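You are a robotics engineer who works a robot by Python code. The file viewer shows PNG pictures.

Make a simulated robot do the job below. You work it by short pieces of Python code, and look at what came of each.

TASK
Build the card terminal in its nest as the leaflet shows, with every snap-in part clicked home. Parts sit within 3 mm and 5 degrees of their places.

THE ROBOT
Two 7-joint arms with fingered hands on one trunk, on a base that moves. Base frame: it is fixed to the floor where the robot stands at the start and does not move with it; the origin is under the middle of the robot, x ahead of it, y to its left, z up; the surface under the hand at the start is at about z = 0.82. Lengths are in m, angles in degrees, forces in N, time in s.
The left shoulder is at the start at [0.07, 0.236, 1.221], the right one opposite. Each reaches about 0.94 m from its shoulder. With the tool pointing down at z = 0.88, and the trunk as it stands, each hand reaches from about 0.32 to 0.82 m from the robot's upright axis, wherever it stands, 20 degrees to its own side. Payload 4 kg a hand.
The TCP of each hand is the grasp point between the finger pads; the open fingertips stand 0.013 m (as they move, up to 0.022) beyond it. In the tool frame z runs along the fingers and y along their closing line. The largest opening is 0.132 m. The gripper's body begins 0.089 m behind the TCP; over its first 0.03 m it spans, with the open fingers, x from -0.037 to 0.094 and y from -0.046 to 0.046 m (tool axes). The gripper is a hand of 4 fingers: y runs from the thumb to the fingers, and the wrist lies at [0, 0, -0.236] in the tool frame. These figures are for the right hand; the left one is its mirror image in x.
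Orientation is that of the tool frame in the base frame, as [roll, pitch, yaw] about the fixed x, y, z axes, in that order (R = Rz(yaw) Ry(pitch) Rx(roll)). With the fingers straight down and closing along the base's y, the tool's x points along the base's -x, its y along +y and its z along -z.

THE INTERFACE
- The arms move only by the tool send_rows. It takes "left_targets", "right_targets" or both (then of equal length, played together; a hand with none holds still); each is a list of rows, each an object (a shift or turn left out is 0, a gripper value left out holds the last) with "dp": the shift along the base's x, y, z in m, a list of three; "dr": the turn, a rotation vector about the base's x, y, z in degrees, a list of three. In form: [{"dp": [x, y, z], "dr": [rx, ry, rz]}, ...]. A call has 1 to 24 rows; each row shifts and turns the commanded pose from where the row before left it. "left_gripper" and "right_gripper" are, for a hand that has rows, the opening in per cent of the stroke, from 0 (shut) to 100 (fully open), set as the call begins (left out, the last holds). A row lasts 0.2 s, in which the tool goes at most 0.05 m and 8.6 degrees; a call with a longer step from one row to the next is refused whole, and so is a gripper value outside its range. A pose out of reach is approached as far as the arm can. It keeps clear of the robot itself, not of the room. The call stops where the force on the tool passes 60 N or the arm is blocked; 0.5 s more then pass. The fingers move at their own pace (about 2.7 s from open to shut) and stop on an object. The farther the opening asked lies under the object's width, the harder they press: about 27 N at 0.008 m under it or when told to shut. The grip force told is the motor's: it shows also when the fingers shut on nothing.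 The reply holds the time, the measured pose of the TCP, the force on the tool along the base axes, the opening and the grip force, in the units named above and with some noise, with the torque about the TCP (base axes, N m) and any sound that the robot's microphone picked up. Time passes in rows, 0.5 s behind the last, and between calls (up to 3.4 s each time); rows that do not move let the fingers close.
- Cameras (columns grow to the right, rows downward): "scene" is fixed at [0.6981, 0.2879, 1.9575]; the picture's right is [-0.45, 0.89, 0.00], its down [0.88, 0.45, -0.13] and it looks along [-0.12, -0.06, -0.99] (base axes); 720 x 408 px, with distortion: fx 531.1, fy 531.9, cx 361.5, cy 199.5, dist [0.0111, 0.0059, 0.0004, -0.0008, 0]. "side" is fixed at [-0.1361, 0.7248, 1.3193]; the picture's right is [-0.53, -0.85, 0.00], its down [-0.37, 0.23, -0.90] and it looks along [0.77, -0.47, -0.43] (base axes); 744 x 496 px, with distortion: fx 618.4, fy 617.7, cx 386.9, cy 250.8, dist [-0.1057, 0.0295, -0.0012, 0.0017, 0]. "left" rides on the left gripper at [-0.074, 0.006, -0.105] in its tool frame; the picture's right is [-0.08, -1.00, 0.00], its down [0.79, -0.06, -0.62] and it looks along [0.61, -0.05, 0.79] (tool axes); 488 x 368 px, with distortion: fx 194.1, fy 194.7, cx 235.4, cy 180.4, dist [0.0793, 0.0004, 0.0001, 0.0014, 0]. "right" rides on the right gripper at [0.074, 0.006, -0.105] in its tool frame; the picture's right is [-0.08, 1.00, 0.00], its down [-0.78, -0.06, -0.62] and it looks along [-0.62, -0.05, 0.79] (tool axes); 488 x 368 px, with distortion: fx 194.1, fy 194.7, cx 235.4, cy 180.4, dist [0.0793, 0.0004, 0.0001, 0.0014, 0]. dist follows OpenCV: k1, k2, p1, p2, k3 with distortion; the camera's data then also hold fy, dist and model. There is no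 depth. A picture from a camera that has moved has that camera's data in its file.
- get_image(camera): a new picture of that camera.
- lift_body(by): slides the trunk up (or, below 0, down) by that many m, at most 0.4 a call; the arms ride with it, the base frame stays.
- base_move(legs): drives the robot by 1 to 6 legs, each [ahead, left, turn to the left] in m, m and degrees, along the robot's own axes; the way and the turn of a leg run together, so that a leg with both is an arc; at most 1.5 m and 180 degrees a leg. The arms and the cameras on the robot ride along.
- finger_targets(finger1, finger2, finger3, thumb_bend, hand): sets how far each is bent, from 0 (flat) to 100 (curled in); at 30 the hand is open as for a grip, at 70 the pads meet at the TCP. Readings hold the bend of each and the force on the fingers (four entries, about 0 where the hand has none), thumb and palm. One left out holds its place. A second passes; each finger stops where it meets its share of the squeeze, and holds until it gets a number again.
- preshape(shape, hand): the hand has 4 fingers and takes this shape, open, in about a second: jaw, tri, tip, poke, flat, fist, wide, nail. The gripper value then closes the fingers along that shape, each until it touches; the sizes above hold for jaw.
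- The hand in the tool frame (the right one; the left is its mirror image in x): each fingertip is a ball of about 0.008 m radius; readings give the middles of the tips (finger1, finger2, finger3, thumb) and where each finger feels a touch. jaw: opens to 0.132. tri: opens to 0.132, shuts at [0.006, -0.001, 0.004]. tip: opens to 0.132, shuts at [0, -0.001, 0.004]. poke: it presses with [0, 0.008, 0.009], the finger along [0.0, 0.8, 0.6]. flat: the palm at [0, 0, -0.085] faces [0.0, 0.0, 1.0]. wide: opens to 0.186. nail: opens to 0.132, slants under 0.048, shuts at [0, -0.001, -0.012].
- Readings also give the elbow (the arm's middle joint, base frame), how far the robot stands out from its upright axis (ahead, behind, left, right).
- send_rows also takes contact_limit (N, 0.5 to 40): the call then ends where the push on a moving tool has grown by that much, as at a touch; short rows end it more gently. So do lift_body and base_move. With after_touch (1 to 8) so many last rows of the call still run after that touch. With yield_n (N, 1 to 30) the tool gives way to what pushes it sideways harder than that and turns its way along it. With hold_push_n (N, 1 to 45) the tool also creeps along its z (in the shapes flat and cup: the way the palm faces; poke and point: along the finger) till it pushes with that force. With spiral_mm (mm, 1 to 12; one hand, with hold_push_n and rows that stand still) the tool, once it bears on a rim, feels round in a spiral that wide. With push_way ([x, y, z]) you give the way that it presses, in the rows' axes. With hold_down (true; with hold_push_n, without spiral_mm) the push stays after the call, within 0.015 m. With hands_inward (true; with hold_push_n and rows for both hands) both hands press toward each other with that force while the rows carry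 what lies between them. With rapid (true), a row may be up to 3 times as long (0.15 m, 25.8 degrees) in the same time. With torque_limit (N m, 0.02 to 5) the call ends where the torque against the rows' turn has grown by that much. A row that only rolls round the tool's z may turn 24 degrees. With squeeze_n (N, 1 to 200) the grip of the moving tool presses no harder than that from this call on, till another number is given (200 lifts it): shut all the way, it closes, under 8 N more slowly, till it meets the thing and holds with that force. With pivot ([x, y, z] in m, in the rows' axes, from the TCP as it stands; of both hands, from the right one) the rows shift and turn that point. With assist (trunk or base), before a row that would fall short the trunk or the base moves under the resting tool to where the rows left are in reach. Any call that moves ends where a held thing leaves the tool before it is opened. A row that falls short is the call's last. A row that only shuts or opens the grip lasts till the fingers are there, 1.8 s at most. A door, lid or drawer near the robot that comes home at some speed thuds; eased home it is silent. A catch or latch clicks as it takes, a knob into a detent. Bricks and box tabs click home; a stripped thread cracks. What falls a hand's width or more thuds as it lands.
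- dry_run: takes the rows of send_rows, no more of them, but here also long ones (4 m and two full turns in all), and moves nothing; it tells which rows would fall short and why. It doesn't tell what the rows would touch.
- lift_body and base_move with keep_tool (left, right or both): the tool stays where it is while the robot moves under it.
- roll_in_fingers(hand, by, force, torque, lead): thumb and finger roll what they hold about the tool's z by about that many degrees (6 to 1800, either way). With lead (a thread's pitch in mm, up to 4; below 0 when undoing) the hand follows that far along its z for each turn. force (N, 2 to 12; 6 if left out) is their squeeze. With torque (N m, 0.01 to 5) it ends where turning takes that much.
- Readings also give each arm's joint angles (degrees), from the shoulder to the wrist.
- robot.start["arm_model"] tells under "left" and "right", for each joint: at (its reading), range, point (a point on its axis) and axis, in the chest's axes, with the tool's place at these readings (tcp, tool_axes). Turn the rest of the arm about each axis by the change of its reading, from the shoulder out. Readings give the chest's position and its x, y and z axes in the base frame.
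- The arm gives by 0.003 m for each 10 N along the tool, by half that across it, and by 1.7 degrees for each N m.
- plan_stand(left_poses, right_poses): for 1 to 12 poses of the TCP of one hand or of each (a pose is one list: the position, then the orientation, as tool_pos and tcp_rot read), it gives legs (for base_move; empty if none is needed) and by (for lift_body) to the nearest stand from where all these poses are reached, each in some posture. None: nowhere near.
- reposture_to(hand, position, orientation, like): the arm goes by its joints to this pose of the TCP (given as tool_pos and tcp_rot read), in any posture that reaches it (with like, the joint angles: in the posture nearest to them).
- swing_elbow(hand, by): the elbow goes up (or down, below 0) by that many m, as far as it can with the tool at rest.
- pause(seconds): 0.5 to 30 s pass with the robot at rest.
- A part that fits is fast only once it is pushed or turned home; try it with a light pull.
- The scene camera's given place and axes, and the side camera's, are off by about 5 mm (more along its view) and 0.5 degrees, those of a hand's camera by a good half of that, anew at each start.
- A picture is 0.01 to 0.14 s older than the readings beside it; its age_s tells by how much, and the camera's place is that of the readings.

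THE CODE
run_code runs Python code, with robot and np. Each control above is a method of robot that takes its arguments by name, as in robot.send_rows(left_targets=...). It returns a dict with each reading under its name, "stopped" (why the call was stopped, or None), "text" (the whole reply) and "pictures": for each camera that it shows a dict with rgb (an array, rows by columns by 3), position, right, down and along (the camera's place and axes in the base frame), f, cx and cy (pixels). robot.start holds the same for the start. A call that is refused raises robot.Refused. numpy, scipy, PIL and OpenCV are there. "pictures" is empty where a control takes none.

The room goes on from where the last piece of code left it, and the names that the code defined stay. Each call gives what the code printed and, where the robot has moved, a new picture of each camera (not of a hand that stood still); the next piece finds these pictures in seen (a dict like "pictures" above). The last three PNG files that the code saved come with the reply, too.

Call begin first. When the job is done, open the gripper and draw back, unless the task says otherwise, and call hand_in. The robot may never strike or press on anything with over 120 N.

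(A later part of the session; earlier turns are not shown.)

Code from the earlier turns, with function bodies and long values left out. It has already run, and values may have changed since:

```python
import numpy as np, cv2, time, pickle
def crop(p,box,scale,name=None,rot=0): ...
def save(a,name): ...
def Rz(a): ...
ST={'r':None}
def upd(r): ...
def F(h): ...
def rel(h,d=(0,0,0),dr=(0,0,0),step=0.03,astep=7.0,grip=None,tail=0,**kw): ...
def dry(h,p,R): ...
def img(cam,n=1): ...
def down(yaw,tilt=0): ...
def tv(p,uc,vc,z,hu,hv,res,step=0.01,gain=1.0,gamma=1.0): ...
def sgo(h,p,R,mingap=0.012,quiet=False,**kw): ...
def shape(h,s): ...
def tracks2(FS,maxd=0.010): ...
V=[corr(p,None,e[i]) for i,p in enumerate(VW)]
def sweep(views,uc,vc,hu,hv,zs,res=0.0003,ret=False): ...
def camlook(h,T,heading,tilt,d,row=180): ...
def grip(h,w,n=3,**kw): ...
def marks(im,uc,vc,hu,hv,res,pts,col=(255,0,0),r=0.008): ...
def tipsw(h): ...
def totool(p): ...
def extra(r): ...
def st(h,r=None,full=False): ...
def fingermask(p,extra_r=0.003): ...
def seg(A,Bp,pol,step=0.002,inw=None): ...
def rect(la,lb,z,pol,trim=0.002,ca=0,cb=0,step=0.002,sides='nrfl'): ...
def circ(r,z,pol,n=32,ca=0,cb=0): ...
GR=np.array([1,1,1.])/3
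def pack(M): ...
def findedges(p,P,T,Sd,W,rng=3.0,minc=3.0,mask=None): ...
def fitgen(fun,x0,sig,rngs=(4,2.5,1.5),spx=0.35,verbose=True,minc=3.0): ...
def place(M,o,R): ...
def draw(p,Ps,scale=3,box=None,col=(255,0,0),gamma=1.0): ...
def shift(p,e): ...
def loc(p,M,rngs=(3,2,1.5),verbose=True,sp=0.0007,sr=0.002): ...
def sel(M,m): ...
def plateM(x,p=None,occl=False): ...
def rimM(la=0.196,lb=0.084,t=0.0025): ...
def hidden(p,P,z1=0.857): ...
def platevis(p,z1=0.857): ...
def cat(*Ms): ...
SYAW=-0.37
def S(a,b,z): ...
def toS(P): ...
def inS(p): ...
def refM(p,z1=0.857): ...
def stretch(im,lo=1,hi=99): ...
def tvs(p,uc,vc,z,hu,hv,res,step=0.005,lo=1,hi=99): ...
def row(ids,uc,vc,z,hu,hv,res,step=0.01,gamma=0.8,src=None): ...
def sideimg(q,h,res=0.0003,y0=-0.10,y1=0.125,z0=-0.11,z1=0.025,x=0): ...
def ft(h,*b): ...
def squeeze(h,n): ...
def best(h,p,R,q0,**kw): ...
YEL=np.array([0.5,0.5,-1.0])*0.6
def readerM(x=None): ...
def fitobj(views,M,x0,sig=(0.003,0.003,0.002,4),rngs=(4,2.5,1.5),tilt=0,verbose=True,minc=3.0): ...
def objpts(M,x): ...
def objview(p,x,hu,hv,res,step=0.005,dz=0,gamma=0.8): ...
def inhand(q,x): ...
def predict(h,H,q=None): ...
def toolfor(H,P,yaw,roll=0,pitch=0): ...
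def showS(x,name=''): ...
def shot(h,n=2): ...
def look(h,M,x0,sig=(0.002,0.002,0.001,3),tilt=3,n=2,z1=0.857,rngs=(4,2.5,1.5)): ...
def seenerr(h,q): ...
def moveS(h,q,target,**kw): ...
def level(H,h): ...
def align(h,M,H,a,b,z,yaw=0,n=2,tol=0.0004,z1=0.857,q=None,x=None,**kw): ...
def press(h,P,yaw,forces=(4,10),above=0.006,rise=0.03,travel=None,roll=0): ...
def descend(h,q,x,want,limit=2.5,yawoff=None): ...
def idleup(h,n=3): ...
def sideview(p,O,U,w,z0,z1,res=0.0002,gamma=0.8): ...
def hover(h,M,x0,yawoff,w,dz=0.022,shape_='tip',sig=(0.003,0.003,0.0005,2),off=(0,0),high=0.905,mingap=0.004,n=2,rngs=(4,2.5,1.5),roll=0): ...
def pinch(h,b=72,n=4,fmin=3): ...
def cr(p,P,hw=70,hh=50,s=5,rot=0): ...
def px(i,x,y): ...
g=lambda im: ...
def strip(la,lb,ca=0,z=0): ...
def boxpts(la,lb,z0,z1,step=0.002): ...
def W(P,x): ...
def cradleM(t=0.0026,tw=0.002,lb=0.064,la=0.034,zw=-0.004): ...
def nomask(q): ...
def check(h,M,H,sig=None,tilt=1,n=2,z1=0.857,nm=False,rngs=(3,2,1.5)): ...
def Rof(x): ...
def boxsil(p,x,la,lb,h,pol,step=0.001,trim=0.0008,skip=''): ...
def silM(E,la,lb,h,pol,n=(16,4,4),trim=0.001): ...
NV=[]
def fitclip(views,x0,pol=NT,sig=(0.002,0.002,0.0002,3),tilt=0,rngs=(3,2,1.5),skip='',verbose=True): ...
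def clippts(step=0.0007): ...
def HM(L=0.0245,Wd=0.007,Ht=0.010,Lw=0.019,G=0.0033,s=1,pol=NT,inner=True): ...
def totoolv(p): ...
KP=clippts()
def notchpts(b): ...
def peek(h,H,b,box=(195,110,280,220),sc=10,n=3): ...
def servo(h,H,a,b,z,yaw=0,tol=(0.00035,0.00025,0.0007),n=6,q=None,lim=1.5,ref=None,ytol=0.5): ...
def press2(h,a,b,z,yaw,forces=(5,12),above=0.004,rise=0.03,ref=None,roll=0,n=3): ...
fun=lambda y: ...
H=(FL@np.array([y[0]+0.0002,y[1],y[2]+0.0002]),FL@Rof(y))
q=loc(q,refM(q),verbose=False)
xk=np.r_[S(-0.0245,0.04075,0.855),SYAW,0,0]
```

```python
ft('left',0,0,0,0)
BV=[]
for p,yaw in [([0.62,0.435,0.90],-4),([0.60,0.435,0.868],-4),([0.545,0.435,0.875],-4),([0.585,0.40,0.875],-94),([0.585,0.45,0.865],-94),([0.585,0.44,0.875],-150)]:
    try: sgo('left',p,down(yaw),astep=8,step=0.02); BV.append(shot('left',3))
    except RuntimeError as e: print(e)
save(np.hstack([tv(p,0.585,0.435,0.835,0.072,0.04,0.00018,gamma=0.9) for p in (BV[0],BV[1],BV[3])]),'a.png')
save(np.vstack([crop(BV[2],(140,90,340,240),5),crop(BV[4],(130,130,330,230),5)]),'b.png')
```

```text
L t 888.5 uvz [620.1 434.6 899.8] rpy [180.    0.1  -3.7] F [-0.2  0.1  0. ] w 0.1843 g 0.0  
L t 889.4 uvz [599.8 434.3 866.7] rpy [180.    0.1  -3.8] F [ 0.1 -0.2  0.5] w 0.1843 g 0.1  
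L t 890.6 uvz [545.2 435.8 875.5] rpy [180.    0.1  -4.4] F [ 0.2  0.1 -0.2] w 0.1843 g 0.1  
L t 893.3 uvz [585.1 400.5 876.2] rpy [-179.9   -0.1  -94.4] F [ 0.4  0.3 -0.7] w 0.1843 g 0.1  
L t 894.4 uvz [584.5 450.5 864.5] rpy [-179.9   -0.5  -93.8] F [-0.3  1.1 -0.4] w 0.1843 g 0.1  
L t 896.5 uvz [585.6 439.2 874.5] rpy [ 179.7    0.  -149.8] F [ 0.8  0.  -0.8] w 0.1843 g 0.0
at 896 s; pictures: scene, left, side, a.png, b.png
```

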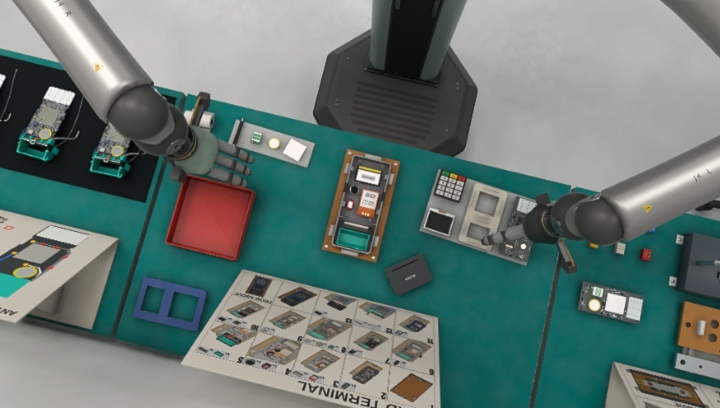

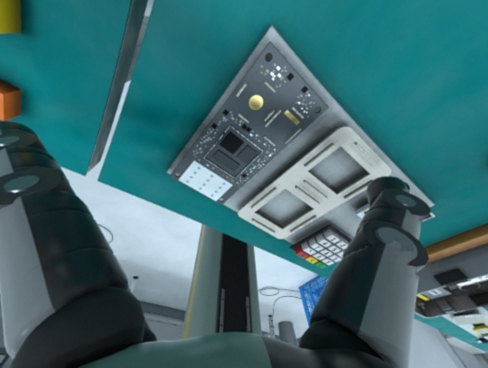

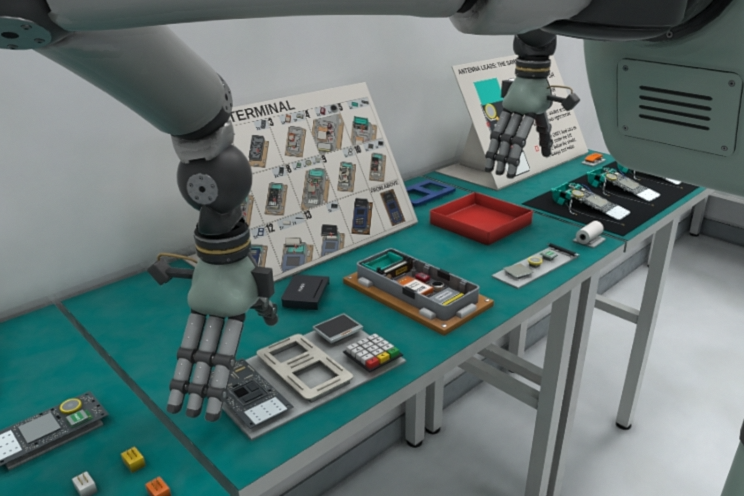

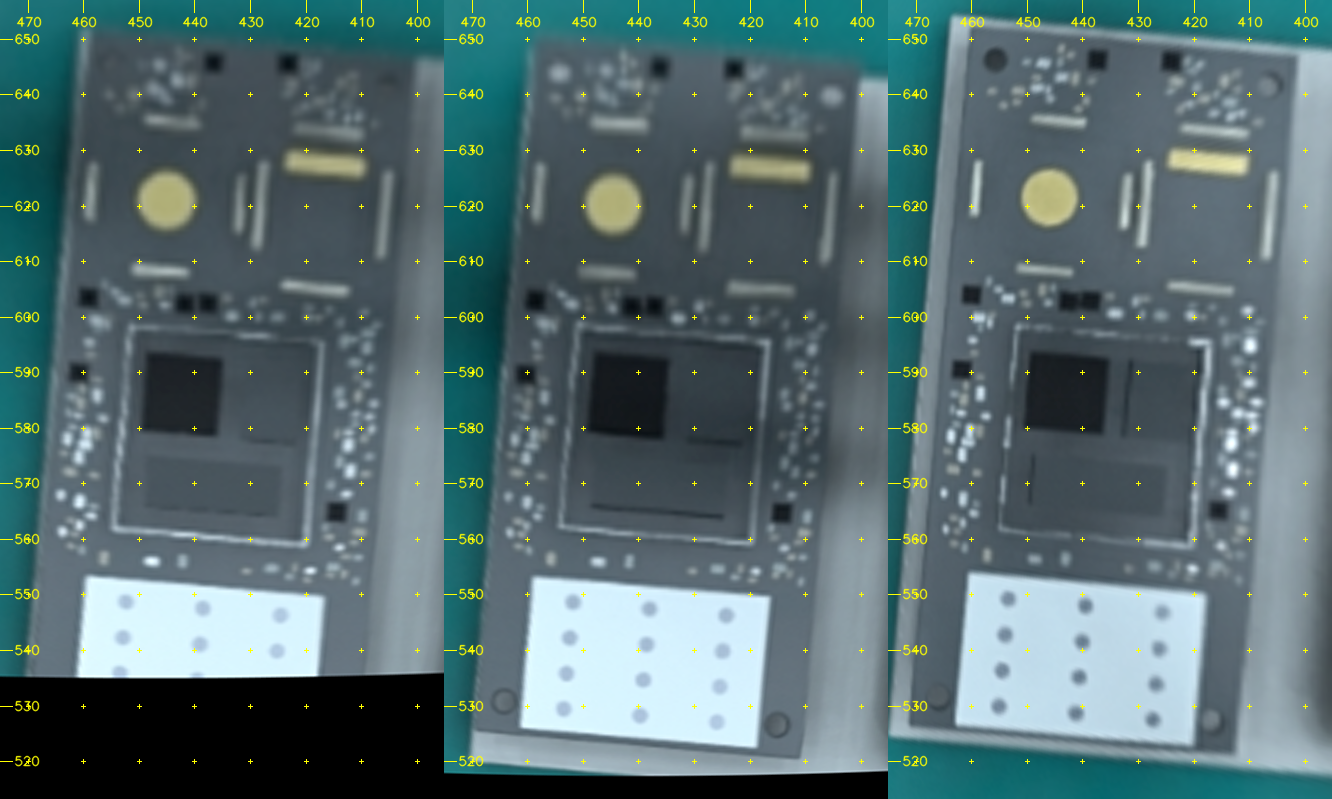

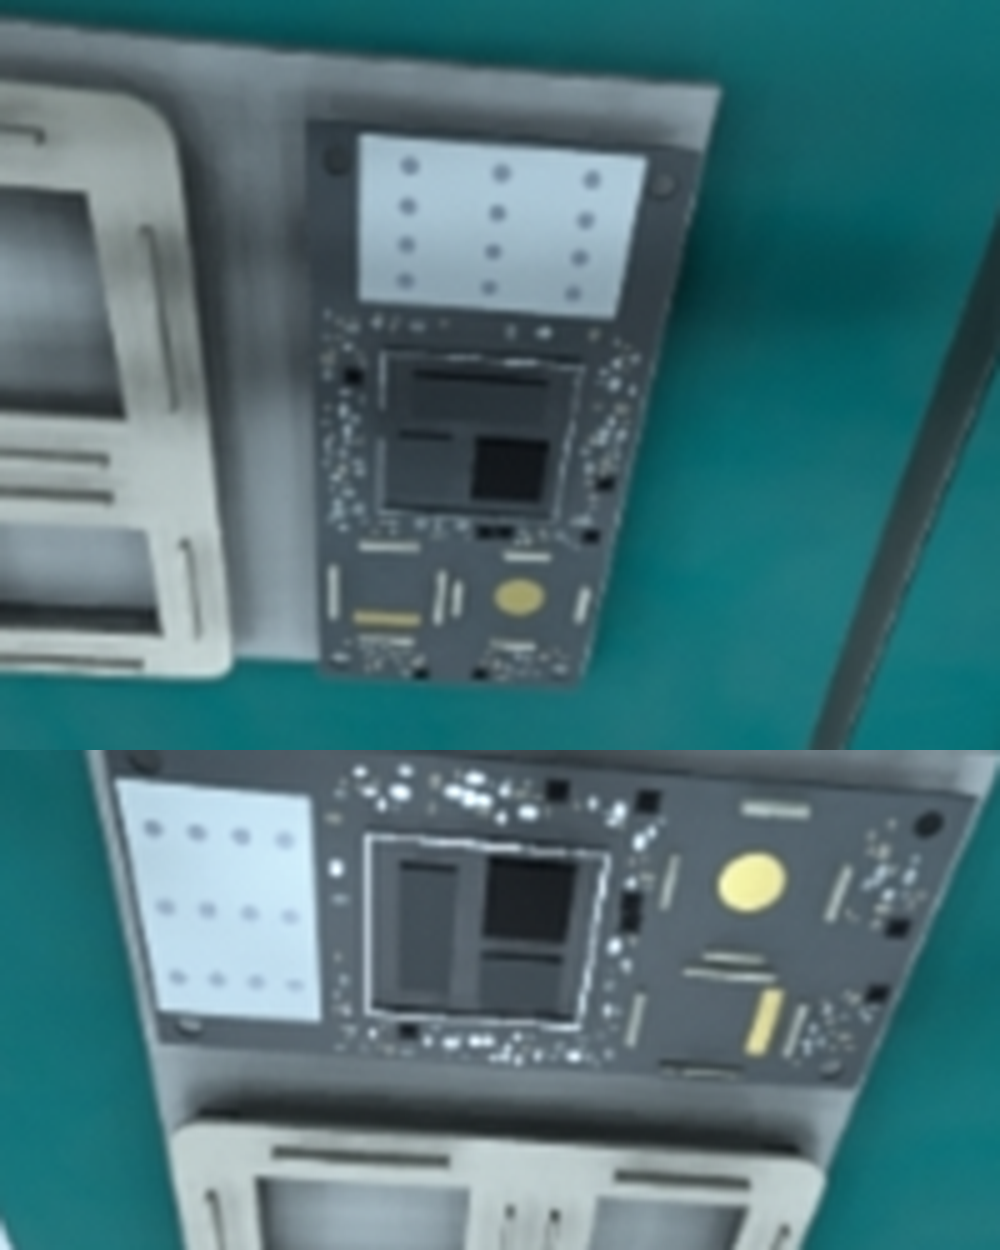

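```python
sgo('left',[0.585,0.47,0.90],down(-94),astep=8,step=0.02,quiet=True)
LVw=[]
for T,hd,tilt,d in [([0.585,0.45,0.83],-94,25,0.17)]:
    p,R=camlook('left',T,hd,tilt,d,row=140)
    tips=p+np.array(ST['r']['left_fingertips'])@R.T
    print(p.round(3),tips[:,2].round(3),(p+R@[-0.074,0.006,-0.105]).round(3),dry('left',p,R)[:80])
for T,hd,tilt,d,rw in [([0.585,0.45,0.83],-94,20,0.19,130),([0.585,0.45,0.83],-94,35,0.2,110),([0.585,0.45,0.83],-94,-20,0.19,130)]:
    p,R=camlook('left',T,hd,tilt,d,row=rw)
    tips=p+np.array(ST['r']['left_fingertips'])@R.T
    print(tilt,p.round(3),tips[:,2].round(3),(p+R@[-0.074,0.006,-0.105]).round(3),dry('left',p,R)[:80])
s=img('side',3); save(crop(s,(190,310,420,445),6),'a.png')
```

```text
[0.587 0.472 0.871] [0.874 0.883 0.892 0.879] [0.589 0.584 0.935] every row is in reach
left fingertips at the last pose, as now bent (base frame)
20 [0.587 0.477 0.893] [0.898 0.905 0.913 0.901] [0.589 0.582 0.967] every row is in reach
left fingertips at the last pose, as now bent (base frame)
35 [0.588 0.49  0.905] [0.902 0.915 0.928 0.912] [0.59  0.611 0.948] every row is in reach
left fingertips at the last pose, as now bent (base frame)
-20 [0.584 0.43  0.896] [0.916 0.908 0.899 0.903] [0.58  0.464 1.02 ] every row is in reach
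left fingertips at the last pose, as now bent (base frame)
at 898 s; pictures: scene, left, side, a.png
```

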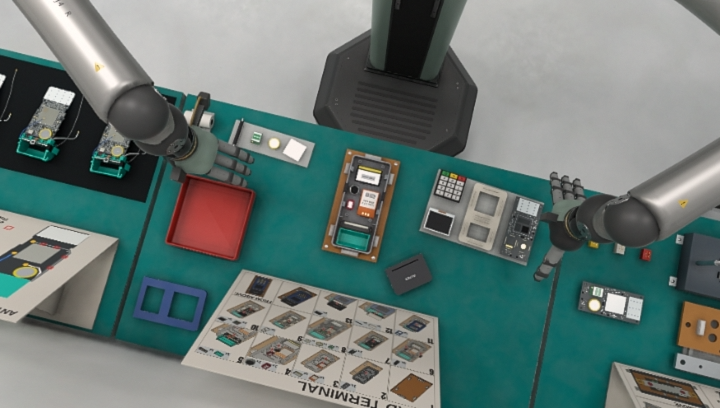

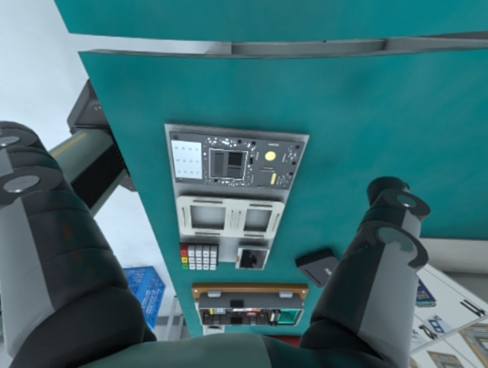

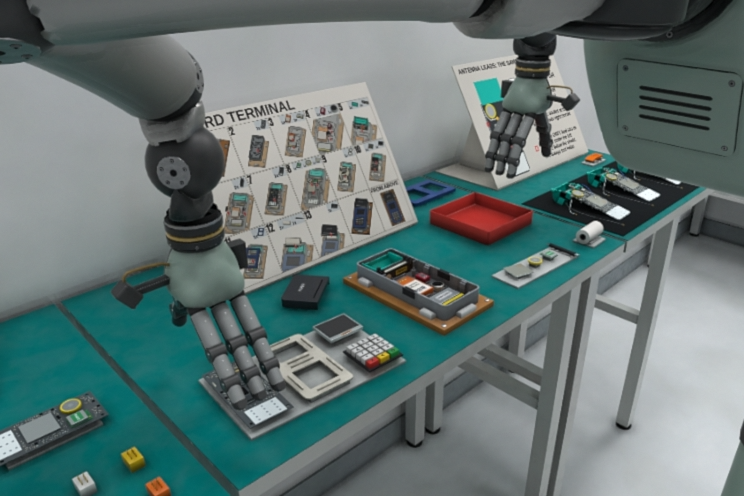

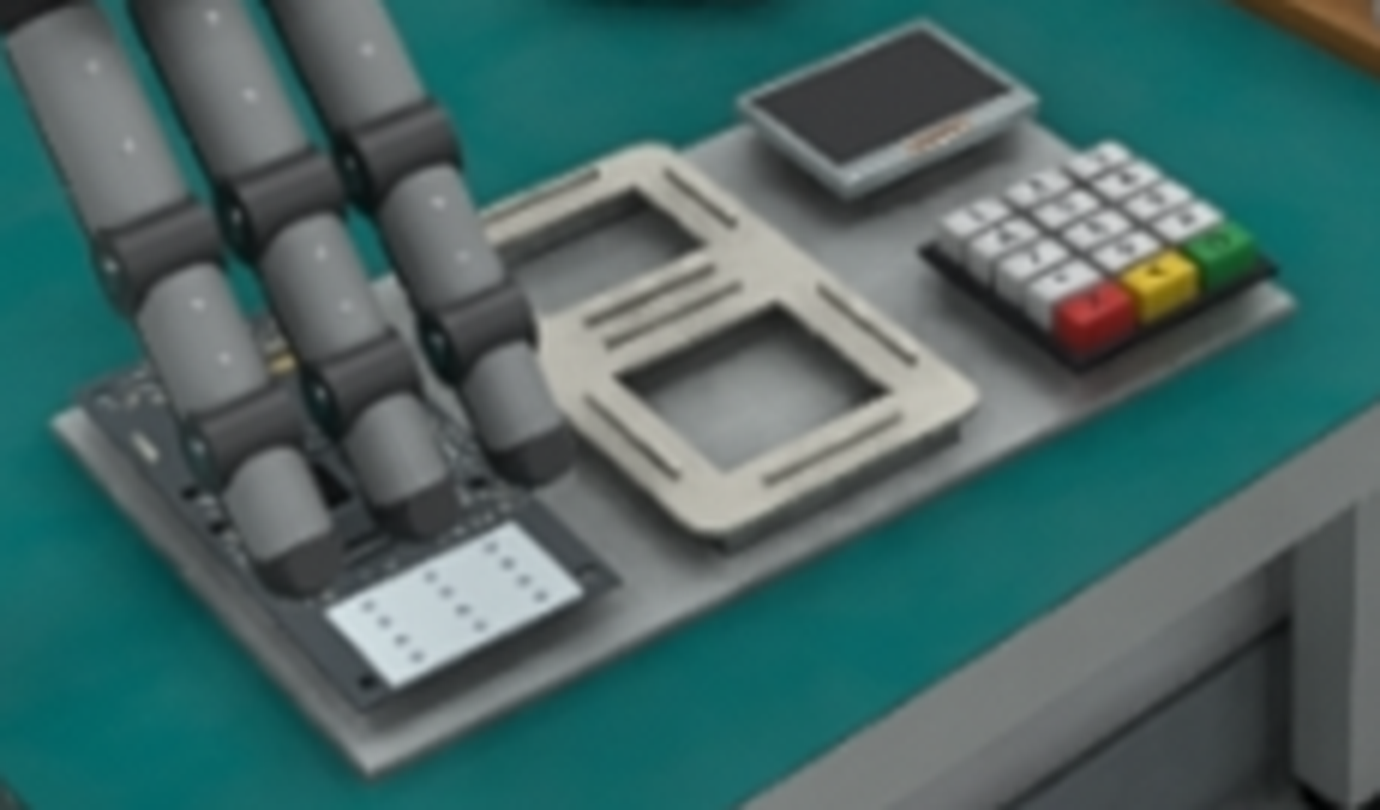

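```python
p,R=camlook('left',[0.585,0.45,0.83],-94,38,0.175,row=125)
tips=p+np.array(ST['r']['left_fingertips'])@R.T; print(p.round(3),tips[:,2].round(3),(p+R@[-0.074,0.006,-0.105]).round(3))
sgo('left',p,R,astep=6,step=0.015); q=shot('left',4); BV.append(q)
save(g(cr(q,[0.585,0.41,0.83],110,45,6)),'a.png')
# fit the flat features
def padM(x): return pack(rect(x[4],x[5],0,GR,trim=0.002))
fun=lambda y:[(p,)+place(padM(y),y[:3],Rz(y[3])) for p in BV[1:6]]
y,sd=fitgen(fun,[0.538,0.4395,0.835,-4.5,0.027,0.043],[0.003,0.003,0.002,2,0.002,0.002]); print('pad',y,sd)
xb=np.r_[y[:4],0,0]
save(np.hstack([objview(p,xb+np.r_[Rz(y[3])@[0.048,0,0],0,0,0],0.068,0.034,0.00016,gamma=0.9) for p in (BV[1],BV[3],BV[5])]),'b.png')
```

```text
[0.588 0.48  0.878] [0.875 0.889 0.902 0.885] [0.59  0.603 0.916]
L t 900.6 uvz [588.3 478.  876.9] rpy [-179.8  -38.2  -94.2] F [ 0.2  0.3 -0.2] w 0.1843 g 0.2  
(np.int64(123), np.int64(103), np.int64(343), np.int64(193))
  fit n 297 inl 0.98 med 0.13
pad [ 0.5382  0.4399  0.8342 -4.9674  0.0277  0.0432] [0.     0.0001 0.0001 0.1664 0.0001 0.0001]
at 901 s; pictures: scene, left, side, a.png, b.png
```

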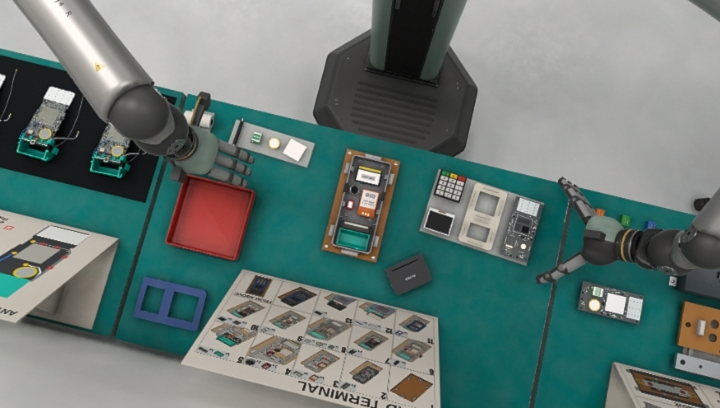

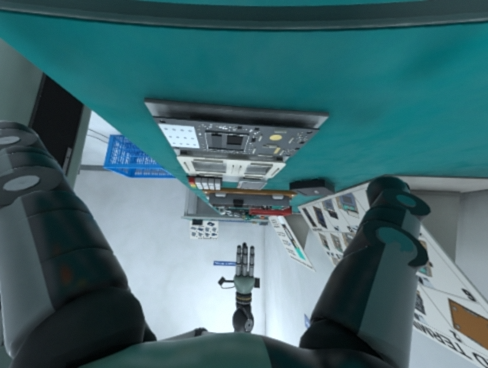

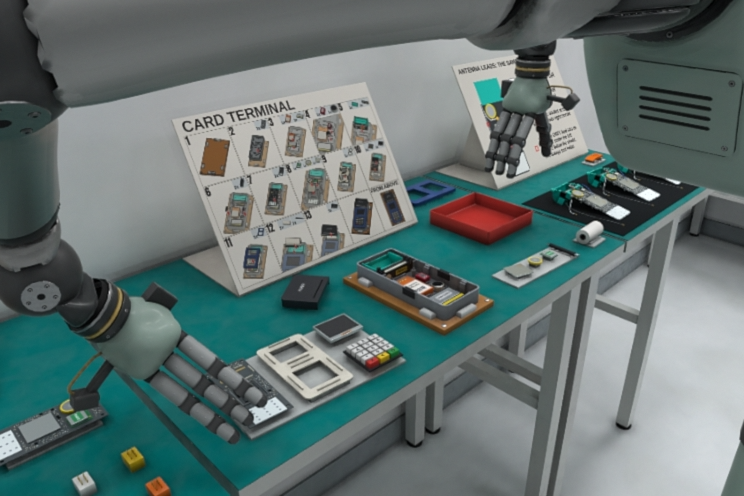

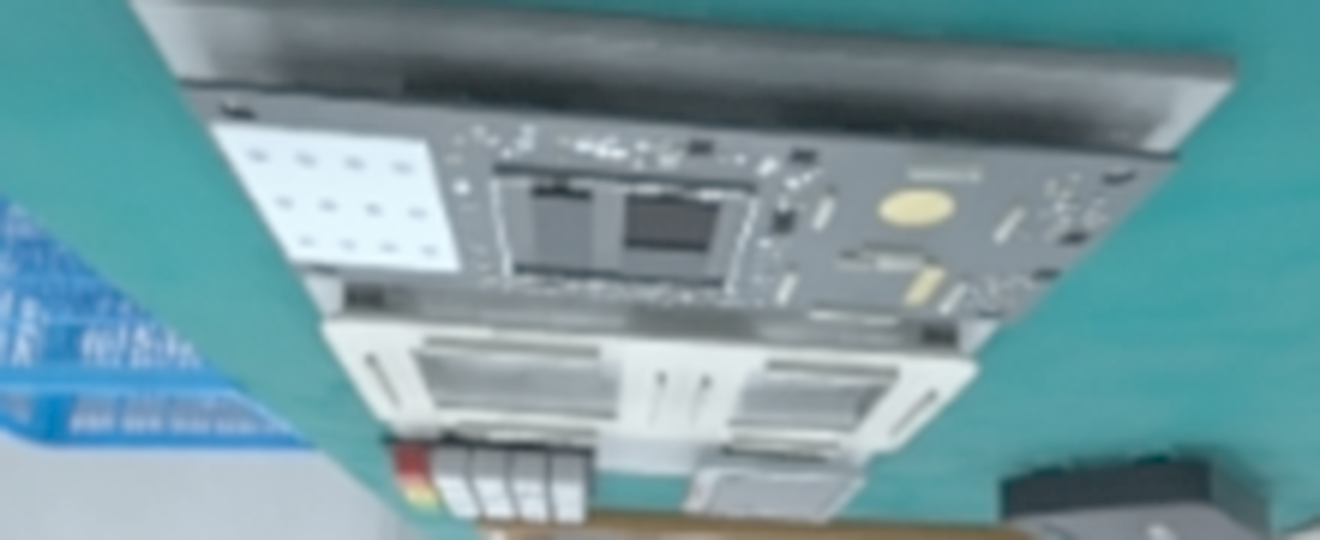

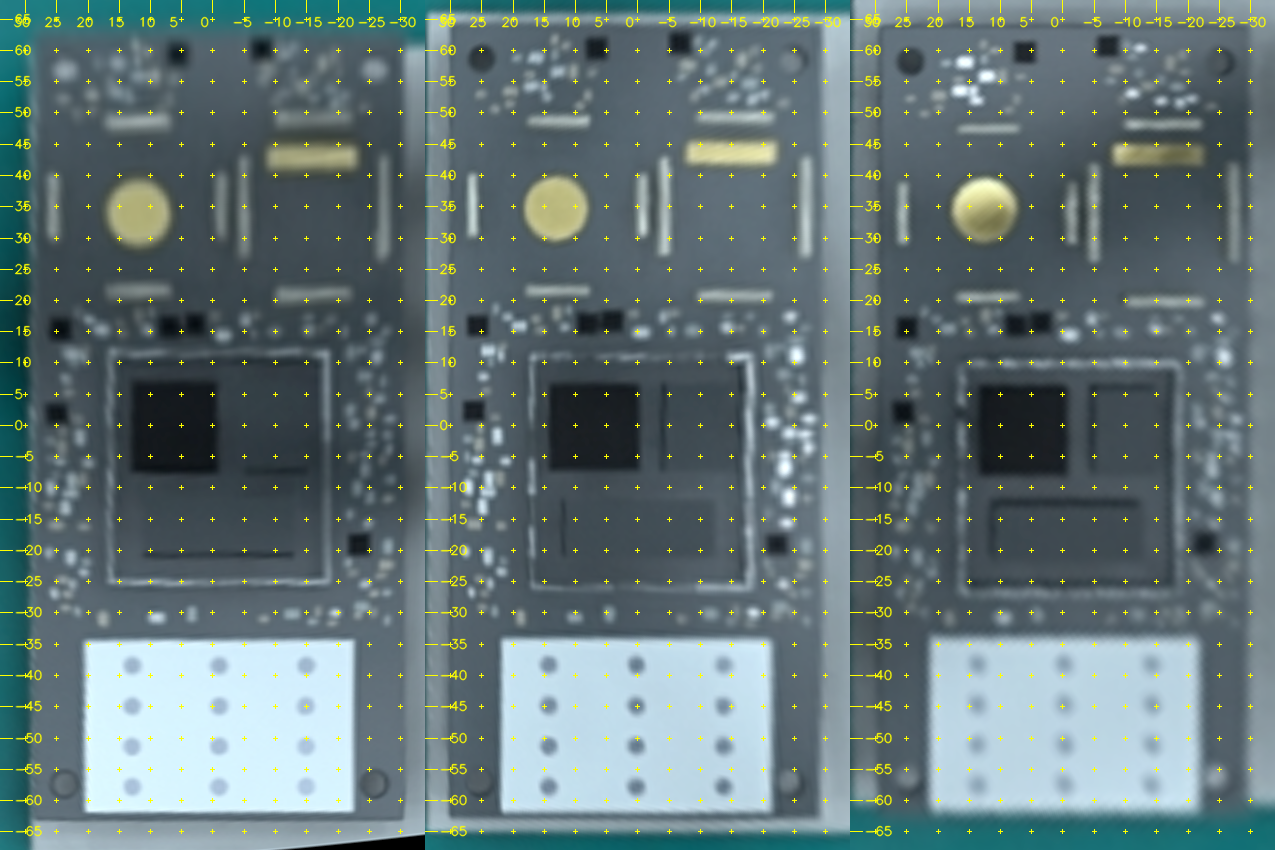

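```python
sgo('left',[0.60,0.44,0.92],down(-94),astep=6,step=0.015,quiet=True)
GV=[]
for p,yaw in [(S(0.0,0.0,0.885),0),(S(-0.065,0.0,0.885),0),(S(0.06,0,0.89),0),(S(-0.03,-0.02,0.885),-90),(S(-0.03,-0.075,0.885),-90)]:
    sgo('left',[p[0],p[1],0.905],down(yaw),astep=8,step=0.025,quiet=True); sgo('left',p,down(yaw),quiet=True); q=shot('left',3); GV.append(loc(q,refM(q),verbose=False))
save(np.hstack([tv(inS(p),-0.03,0,0.848,0.074,0.047,0.00016,gamma=0.9) for p in (GV[0],GV[4])]),'a.png')
save(crop(GV[2],(130,0,370,160),5.5),'b.png')
save(crop(GV[3],(90,70,380,220),4.7),'c.png')
```

```text
at 917 s; pictures: scene, left, side, a.png, b.png, c.png
```

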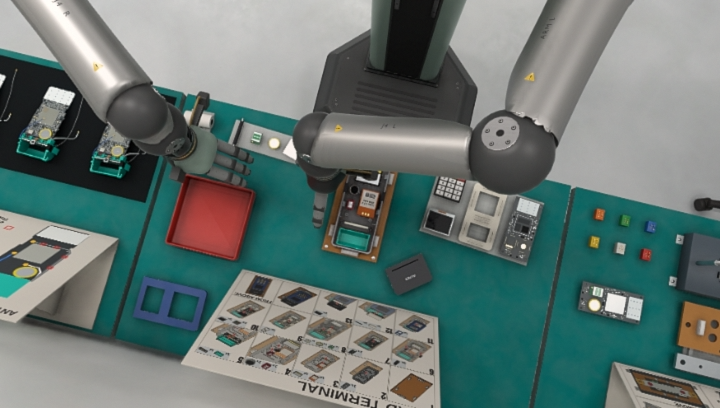

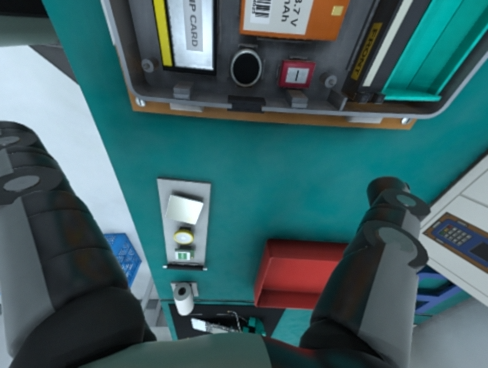

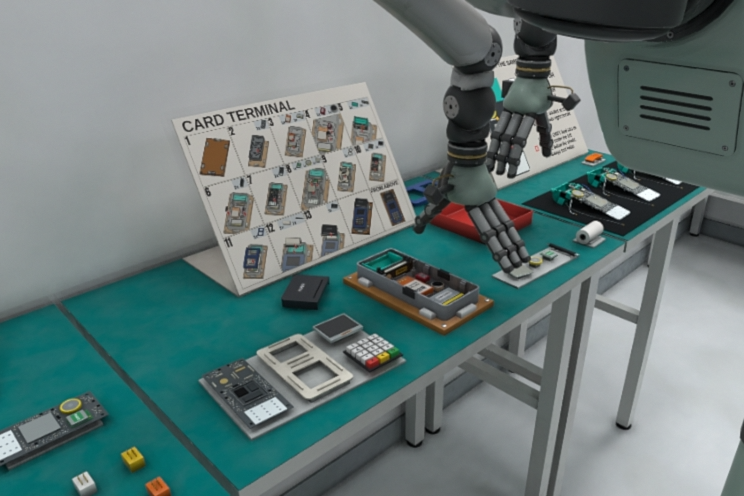

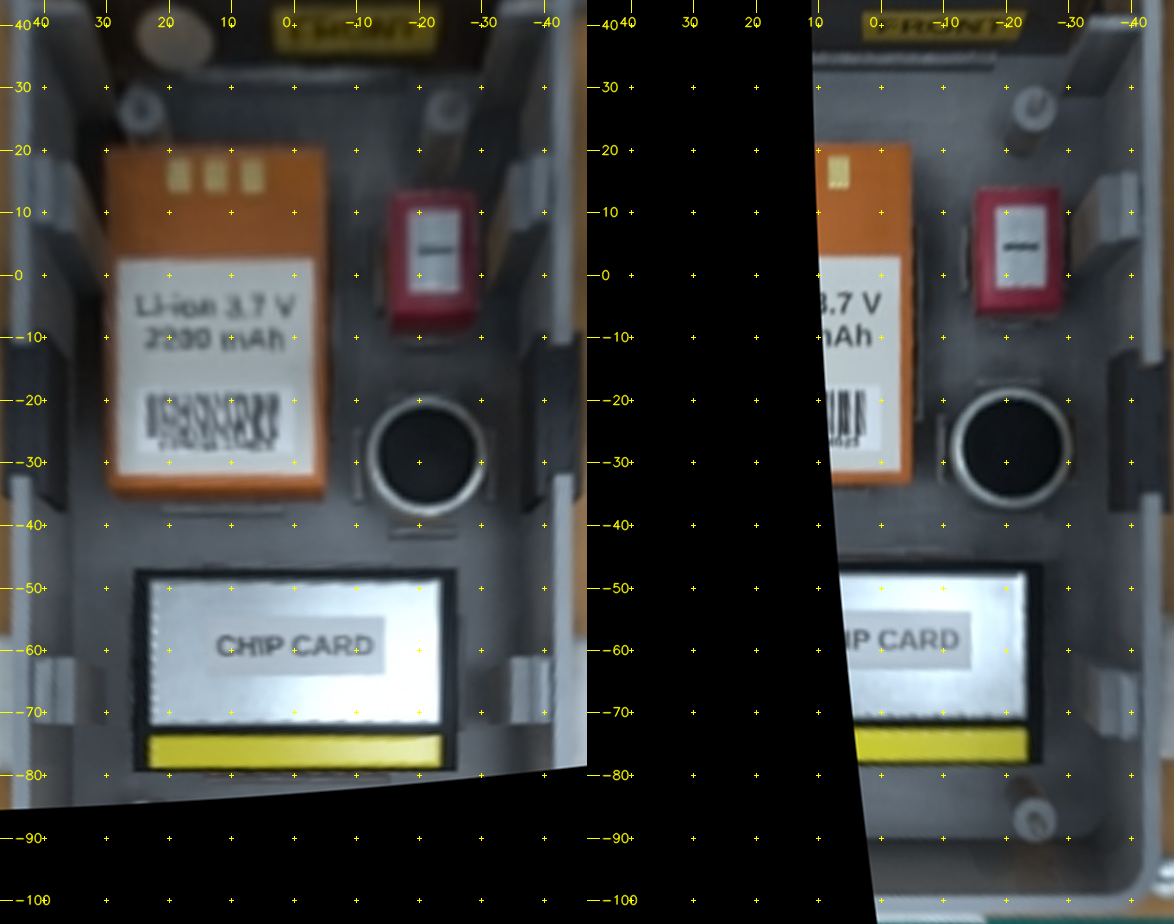

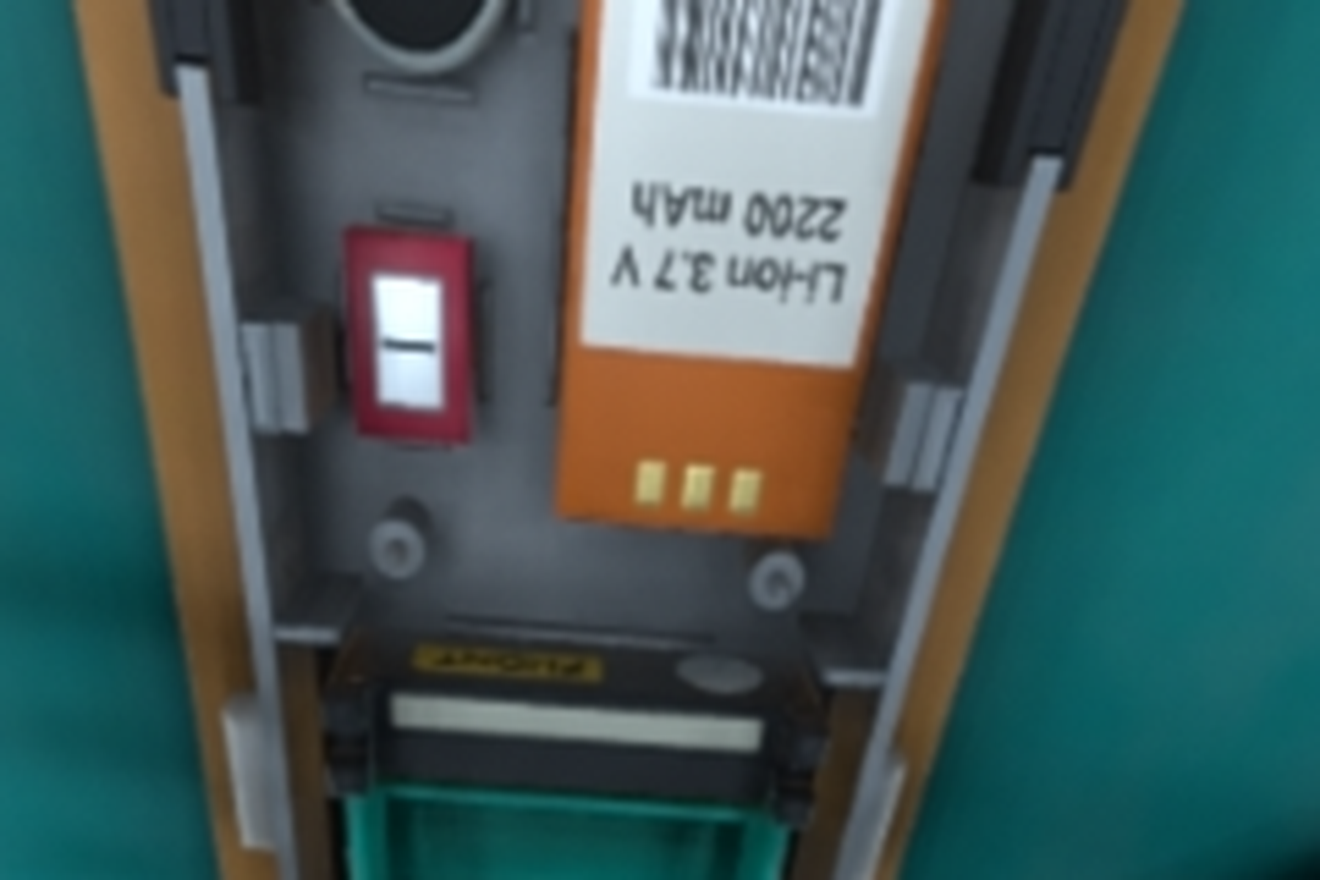

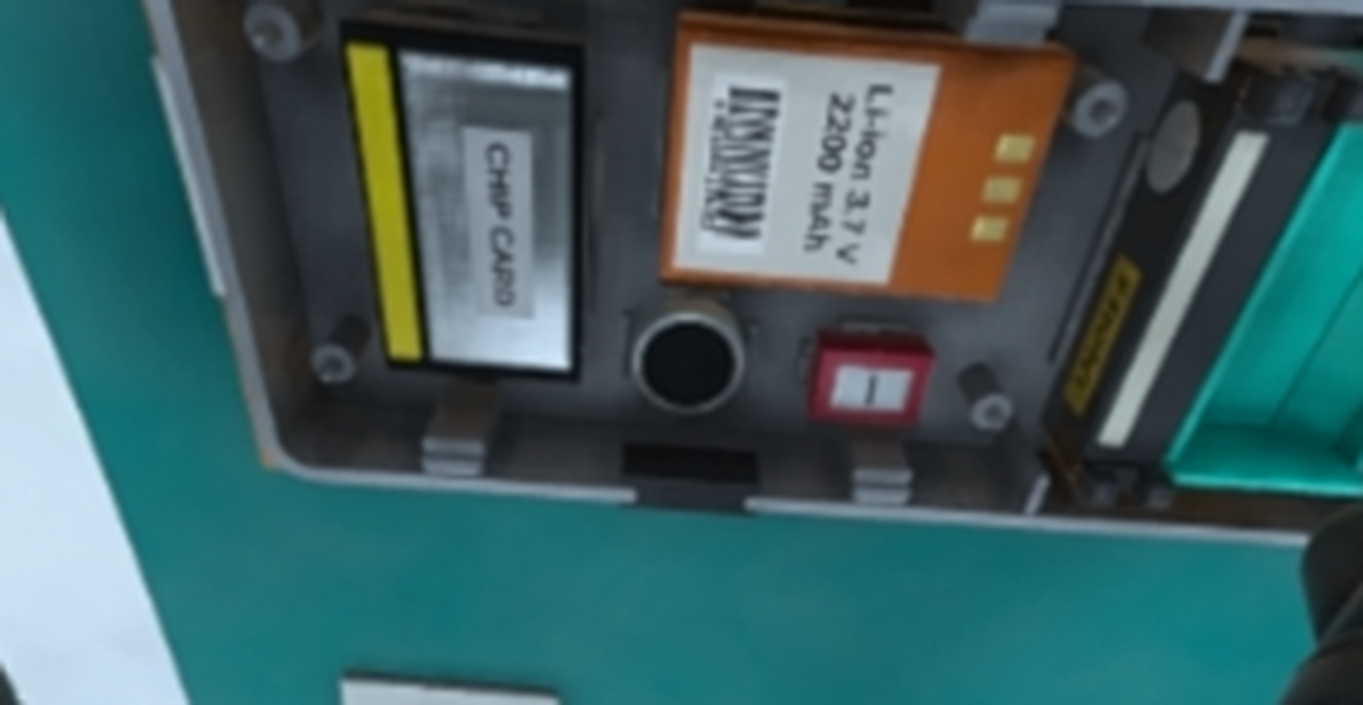

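```python
for a,b in [(-0.088,0.0245),(-0.088,-0.0245),(0.027,0.0245),(0.027,-0.0245)]:
    vs=[inS(p) for p in GV+NV]
    y,sd=fitgen(lambda y:[(p,)+place(pack(circ(y[3],0,GR,24)),y[:3],np.eye(3)) for p in vs],[a,b,0.847,0.0035],[0.001,0.001,0.002,0.0005],rngs=(2,1.5,1.2),verbose=False)
    print('post',(y*1000).round(2),(sd*1000).round(2))
MPAD=pack(rect(0.0277,0.0432,0,GR,trim=0.002,ca=-0.0483))
def boardM(y): return pack(rect(0.0277,0.0432,0,GR,trim=0.002,ca=-0.0483)+circ(y[2],0,YEL,24,y[0],y[1])+rect(y[5],y[6],0,YEL,trim=0.0008,ca=y[3],cb=y[4],step=0.0015)+rect(y[9],y[10],y[11],-GR,trim=0.002,ca=y[7],cb=y[8]))
xb0=np.r_[xb[:3]+Rz(xb[3])@[0.0483,0,0],xb[3]]
vs=BV[:6]
def fun(y):
    M=boardM(y[:12]); return [(p,)+place(M,xb0[:3]+y[12+3*i:15+3*i],Rz(xb0[3]+y[30])) for i,p in enumerate(vs)]
y,sd=fitgen(fun,[0.0343,0.0128,0.005,0.043,-0.015,0.0036,0.0144,-0.0003,0.0068,0.014,0.014,0.001]+[0]*19,[0.001]*12+[0.0006]*18+[0.5],rngs=(3,2,1.5)); print((y[:12]*1000).round(2),y[30]); print((y[12:30].reshape(-1,3)*1000).round(1))
MBD=boardM(y[:12]); xB=fitobj(vs,MBD,xb0,sig=(0.002,0.002,0.002,2))
VL=[shift(p,np.r_[xB[:3]-xb0[:3]-y[12+3*i:15+3*i],0,0,0]) for i,p in enumerate(vs)]
# fence, ribs, outline
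def fitridge(views,x,la,lb,z,ca,cb,t=0.0012):
    f=lambda y:[(p,)+place(pack(rect(y[0]+t,y[1]+t,y[2],GR,trim=0.004,ca=y[3],cb=y[4])+rect(y[0]-t,y[1]-t,y[2],-GR,trim=0.004,ca=y[3],cb=y[4])),x[:3],Rz(x[3])) for p in views]
    return fitgen(f,[la,lb,z,ca,cb],[0.001]*5,rngs=(2,1.5,1.2))
print('fence',[(v*1000).round(2) for v in fitridge(VL,xB,0.037,0.035,0.0015,-0.0077,0)])
save(np.hstack([objview(p,xB,0.068,0.034,0.00016,gamma=0.9) for p in (VL[1],VL[3],VL[4])]),'b.png')
```

```text
post [-88.02  25.04 845.41   3.44] [0.08 0.07 0.21 0.05]
post [-88.07 -25.02 845.37   3.44] [0.08 0.08 0.22 0.05]
post [ 28.04  25.05 845.4    3.49] [0.11 0.07 0.2  0.05]
post [ 28.11 -25.06 845.24   3.49] [0.12 0.09 0.21 0.05]
  fit n 768 inl 0.99 med 0.10
[ 34.23  12.81   5.    43.13 -15.13   3.54  14.34  -0.63   6.96  14.14  14.     1.22] 0.05530739413771332
[[-0.3 -0.5  0.3]
 [-0.1 -0.9 -0.6]
 [ 0.2  0.  -0.2]
 [ 0.1  0.3  0.2]
 [ 0.   0.  -0.1]
 [-0.1 -0.3 -0.2]]
  fit n 749 inl 0.88 med 0.20
  obj mm [586.25 435.64 834.11] yaw,roll,pitch [-4.99 -0.    0.  ] sd [0.03 0.06 0.08] [0.07 0.   0.  ]
Traceback (most recent call last):
  File "code143", line 18, in <module>
    print('fence',[(v*1000).round(2) for v in fitridge(VL,xB,0.037,0.035,0.0015,-0.0077,0)])
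                                              ~~~~~~~~^^^^^^^^^^^^^^^^^^^^^^^^^^^^^^^^^^^^
  File "code143", line 17, in fitridge
    return fitgen(f,[la,lb,z,ca,cb],[0.001]*5,rngs=(2,1.5,1.2))
IndexError: boolean index did not match indexed array along axis 0; size of axis is 112 but size of corresponding boolean axis is 116
at 917 s; pictures: none, as the robot has not moved
```

```python
def rectn(la,lb,z,pol,trim=0.002,ca=0,cb=0,n=(12,12),sides='nrfl'):
    a,b=la/2,lb/2; o=[]
    def sg(A,B_,k):
        A=np.array(A);B_=np.array(B_); t=(B_-A)/np.linalg.norm(B_-A); s=np.cross([0,0,1],t); return [(A+(B_-A)*u,t,s,pol) for u in np.linspace(0,1,k)]
    if 'n' in sides: o+=sg([ca-a,cb+b-trim,z],[ca-a,cb-b+trim,z],n[1])
    if 'r' in sides: o+=sg([ca-a+trim,cb-b,z],[ca+a-trim,cb-b,z],n[0])
    if 'f' in sides: o+=sg([ca+a,cb-b+trim,z],[ca+a,cb+b-trim,z],n[1])
    if 'l' in sides: o+=sg([ca+a-trim,cb+b,z],[ca-a+trim,cb+b,z],n[0])
    return o
def fitridge(views,x,la,lb,z,ca,cb,t=0.0012,trim=(0.004,0.004)):
    f=lambda y:[(p,)+place(pack(rectn(y[0]+t,y[1]+t,y[2],GR,trim=trim[0],ca=y[3],cb=y[4],sides='nf')+rectn(y[0]-t,y[1]-t,y[2],-GR,trim=trim[0],ca=y[3],cb=y[4],sides='nf')+rectn(y[0]+t,y[1]+t,y[2],GR,trim=trim[1],ca=y[3],cb=y[4],sides='rl')+rectn(y[0]-t,y[1]-t,y[2],-GR,trim=trim[1],ca=y[3],cb=y[4],sides='rl')),x[:3],Rz(x[3])) for p in views]
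    return fitgen(f,[la,lb,z,ca,cb],[0.001]*5,rngs=(2,1.5,1.2))
print('fence',[(v*1000).round(2) for v in fitridge(VL,xB,0.037,0.035,0.0015,-0.0077,0)])
print('coin ribs',[(v*1000).round(2) for v in fitridge(VL,xB,0.027,0.027,0.0015,0.0342,0.0128,trim=(0.0095,0.0095))])
print('radio ribs',[(v*1000).round(2) for v in fitridge(VL,xB,0.028,0.0225,0.0015,0.0342,-0.0153,trim=(0.0065,0.008))])
for a,b in [(-0.058,0.025),(-0.058,-0.025),(0.058,0.025),(0.058,-0.025)]:
    y,sd=fitgen(lambda y:[(p,)+place(pack(circ(y[2],0,None,24,y[0],y[1])),xB[:3],Rz(xB[3])) for p in VL],[a,b,0.0022],[0.001,0.001,0.0003],rngs=(2,1.5,1.2),verbose=False); print('hole',(y*1000).round(2),(sd*1000).round(2))
save(np.hstack([objview(p,xB,0.068,0.034,0.00016,gamma=0.9) for p in (VL[1],VL[3],VL[4])]),'b.png')
```

```text
fit n 566 inl 0.98 med 0.15
fence [array([36.35, 34.25,  2.38, -7.71, -0.07]), array([0.08, 0.08, 0.1 , 0.04, 0.04])]
  fit n 572 inl 0.89 med 0.24
coin ribs [array([26.61, 26.74,  2.08, 34.11, 12.99]), array([0.08, 0.08, 0.1 , 0.05, 0.04])]
  fit n 565 inl 0.95 med 0.27
radio ribs [array([ 28.03,  22.14,   2.01,  34.09, -14.99]), array([0.09, 0.1 , 0.12, 0.05, 0.06])]
hole [-57.78  25.22   2.17] [0.1  0.11 0.07]
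hole [-57.66 -25.06   2.35] [0.08 0.1  0.06]
hole [58.05 24.71  2.15] [0.08 0.08 0.05]
hole [ 58.01 -25.07   2.37] [0.12 0.13 0.08]
at 917 s; pictures: b.png
```

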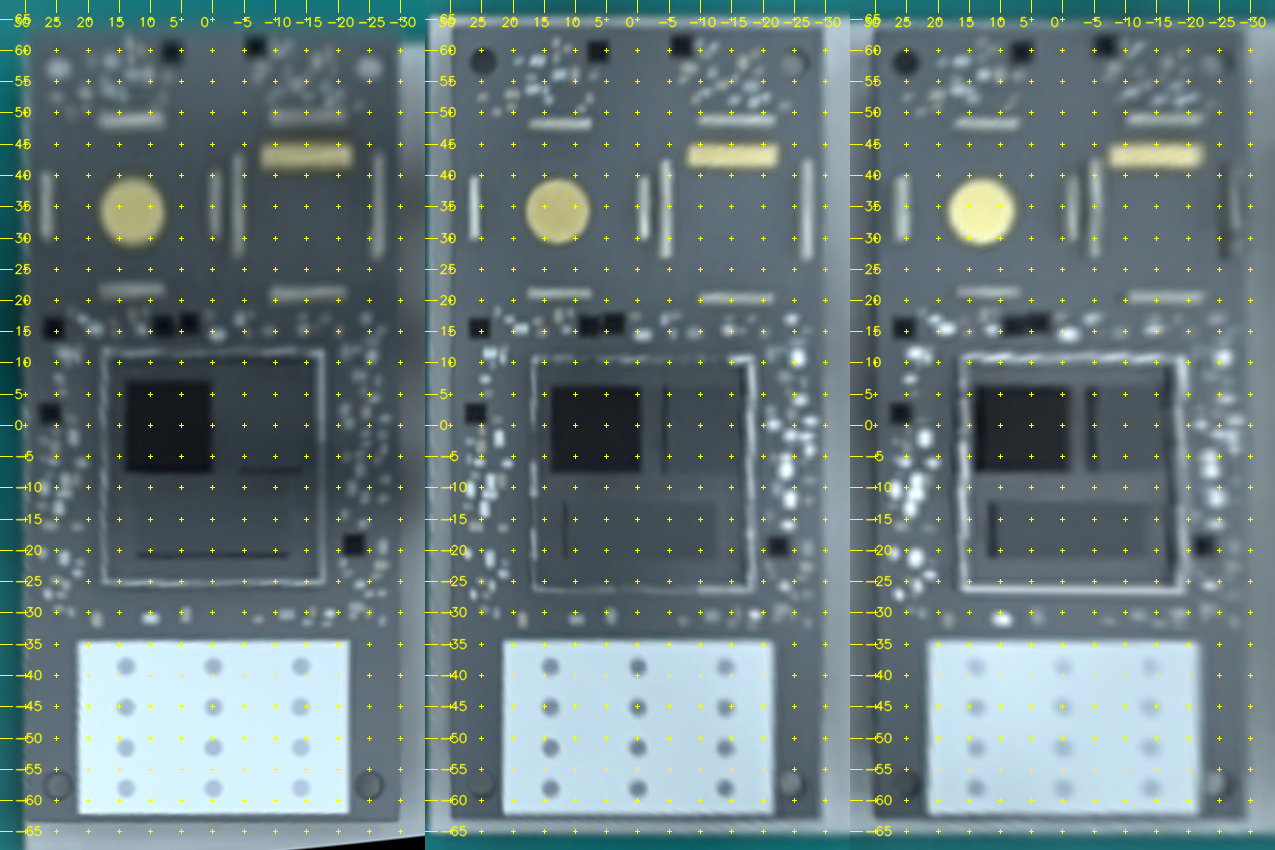

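```python
sgo('left',[0.58,0.10,0.92],down(-90),astep=8,step=0.025,quiet=True)
shape('left','nail'); grip('left',0.046,n=2)
fc=xB[:3]+Rz(xB[3])@[-0.0077,0,0]
sgo('left',[fc[0],fc[1],0.91],down(xB[3]-90),step=0.025,quiet=True)
sgo('left',[fc[0],fc[1],0.852],down(xB[3]-90),step=0.012); st('left',full=True)
q=shot('left',3); x=fitobj([q],MBD,xB[:4],sig=(0.002,0.002,0.0005,2)); print((inhand(q,x)[0]*1000).round(2))
save(draw(q,objpts(MBD,x),scale=4.5,box=(100,90,400,260),gamma=0.8),'a.png')
```

```text
L t 927.8 uvz [578.6 436.6 851.8] rpy [-179.6    0.1  -95.3] F [ 1.  -1.  -0.5] w 0.0473 g 0.0  
L t 927.8 uvz [578.6 436.6 851.8] rpy [-179.6    0.1  -95.3] F [ 1.  -1.  -0.5] w 0.0473 g 0.0  
   q [92.9, 59.2, -125.7, 113.2, -58.2, -11.5, -44.7] ff [0.1, 0.0, 0.1, 0.0, 0.1, 0.0] tips [[-23.5, 99.6, -9.5], [-0.9, 30.6, -9.9], [23.2, 103.6, -12.8], [0.2, -32.6, -12.3]] T [-0.03, -0.03, 0.01]
  fit n 86 inl 0.99 med 0.10
  obj mm [586.74 435.53 833.83] yaw,roll,pitch [-4.84 -0.   -0.  ] sd [0.09 0.16 0.23] [0.15 0.   0.  ]
[ 0.88 -7.52 17.25]
at 928 s; pictures: scene, left, side, a.png
```

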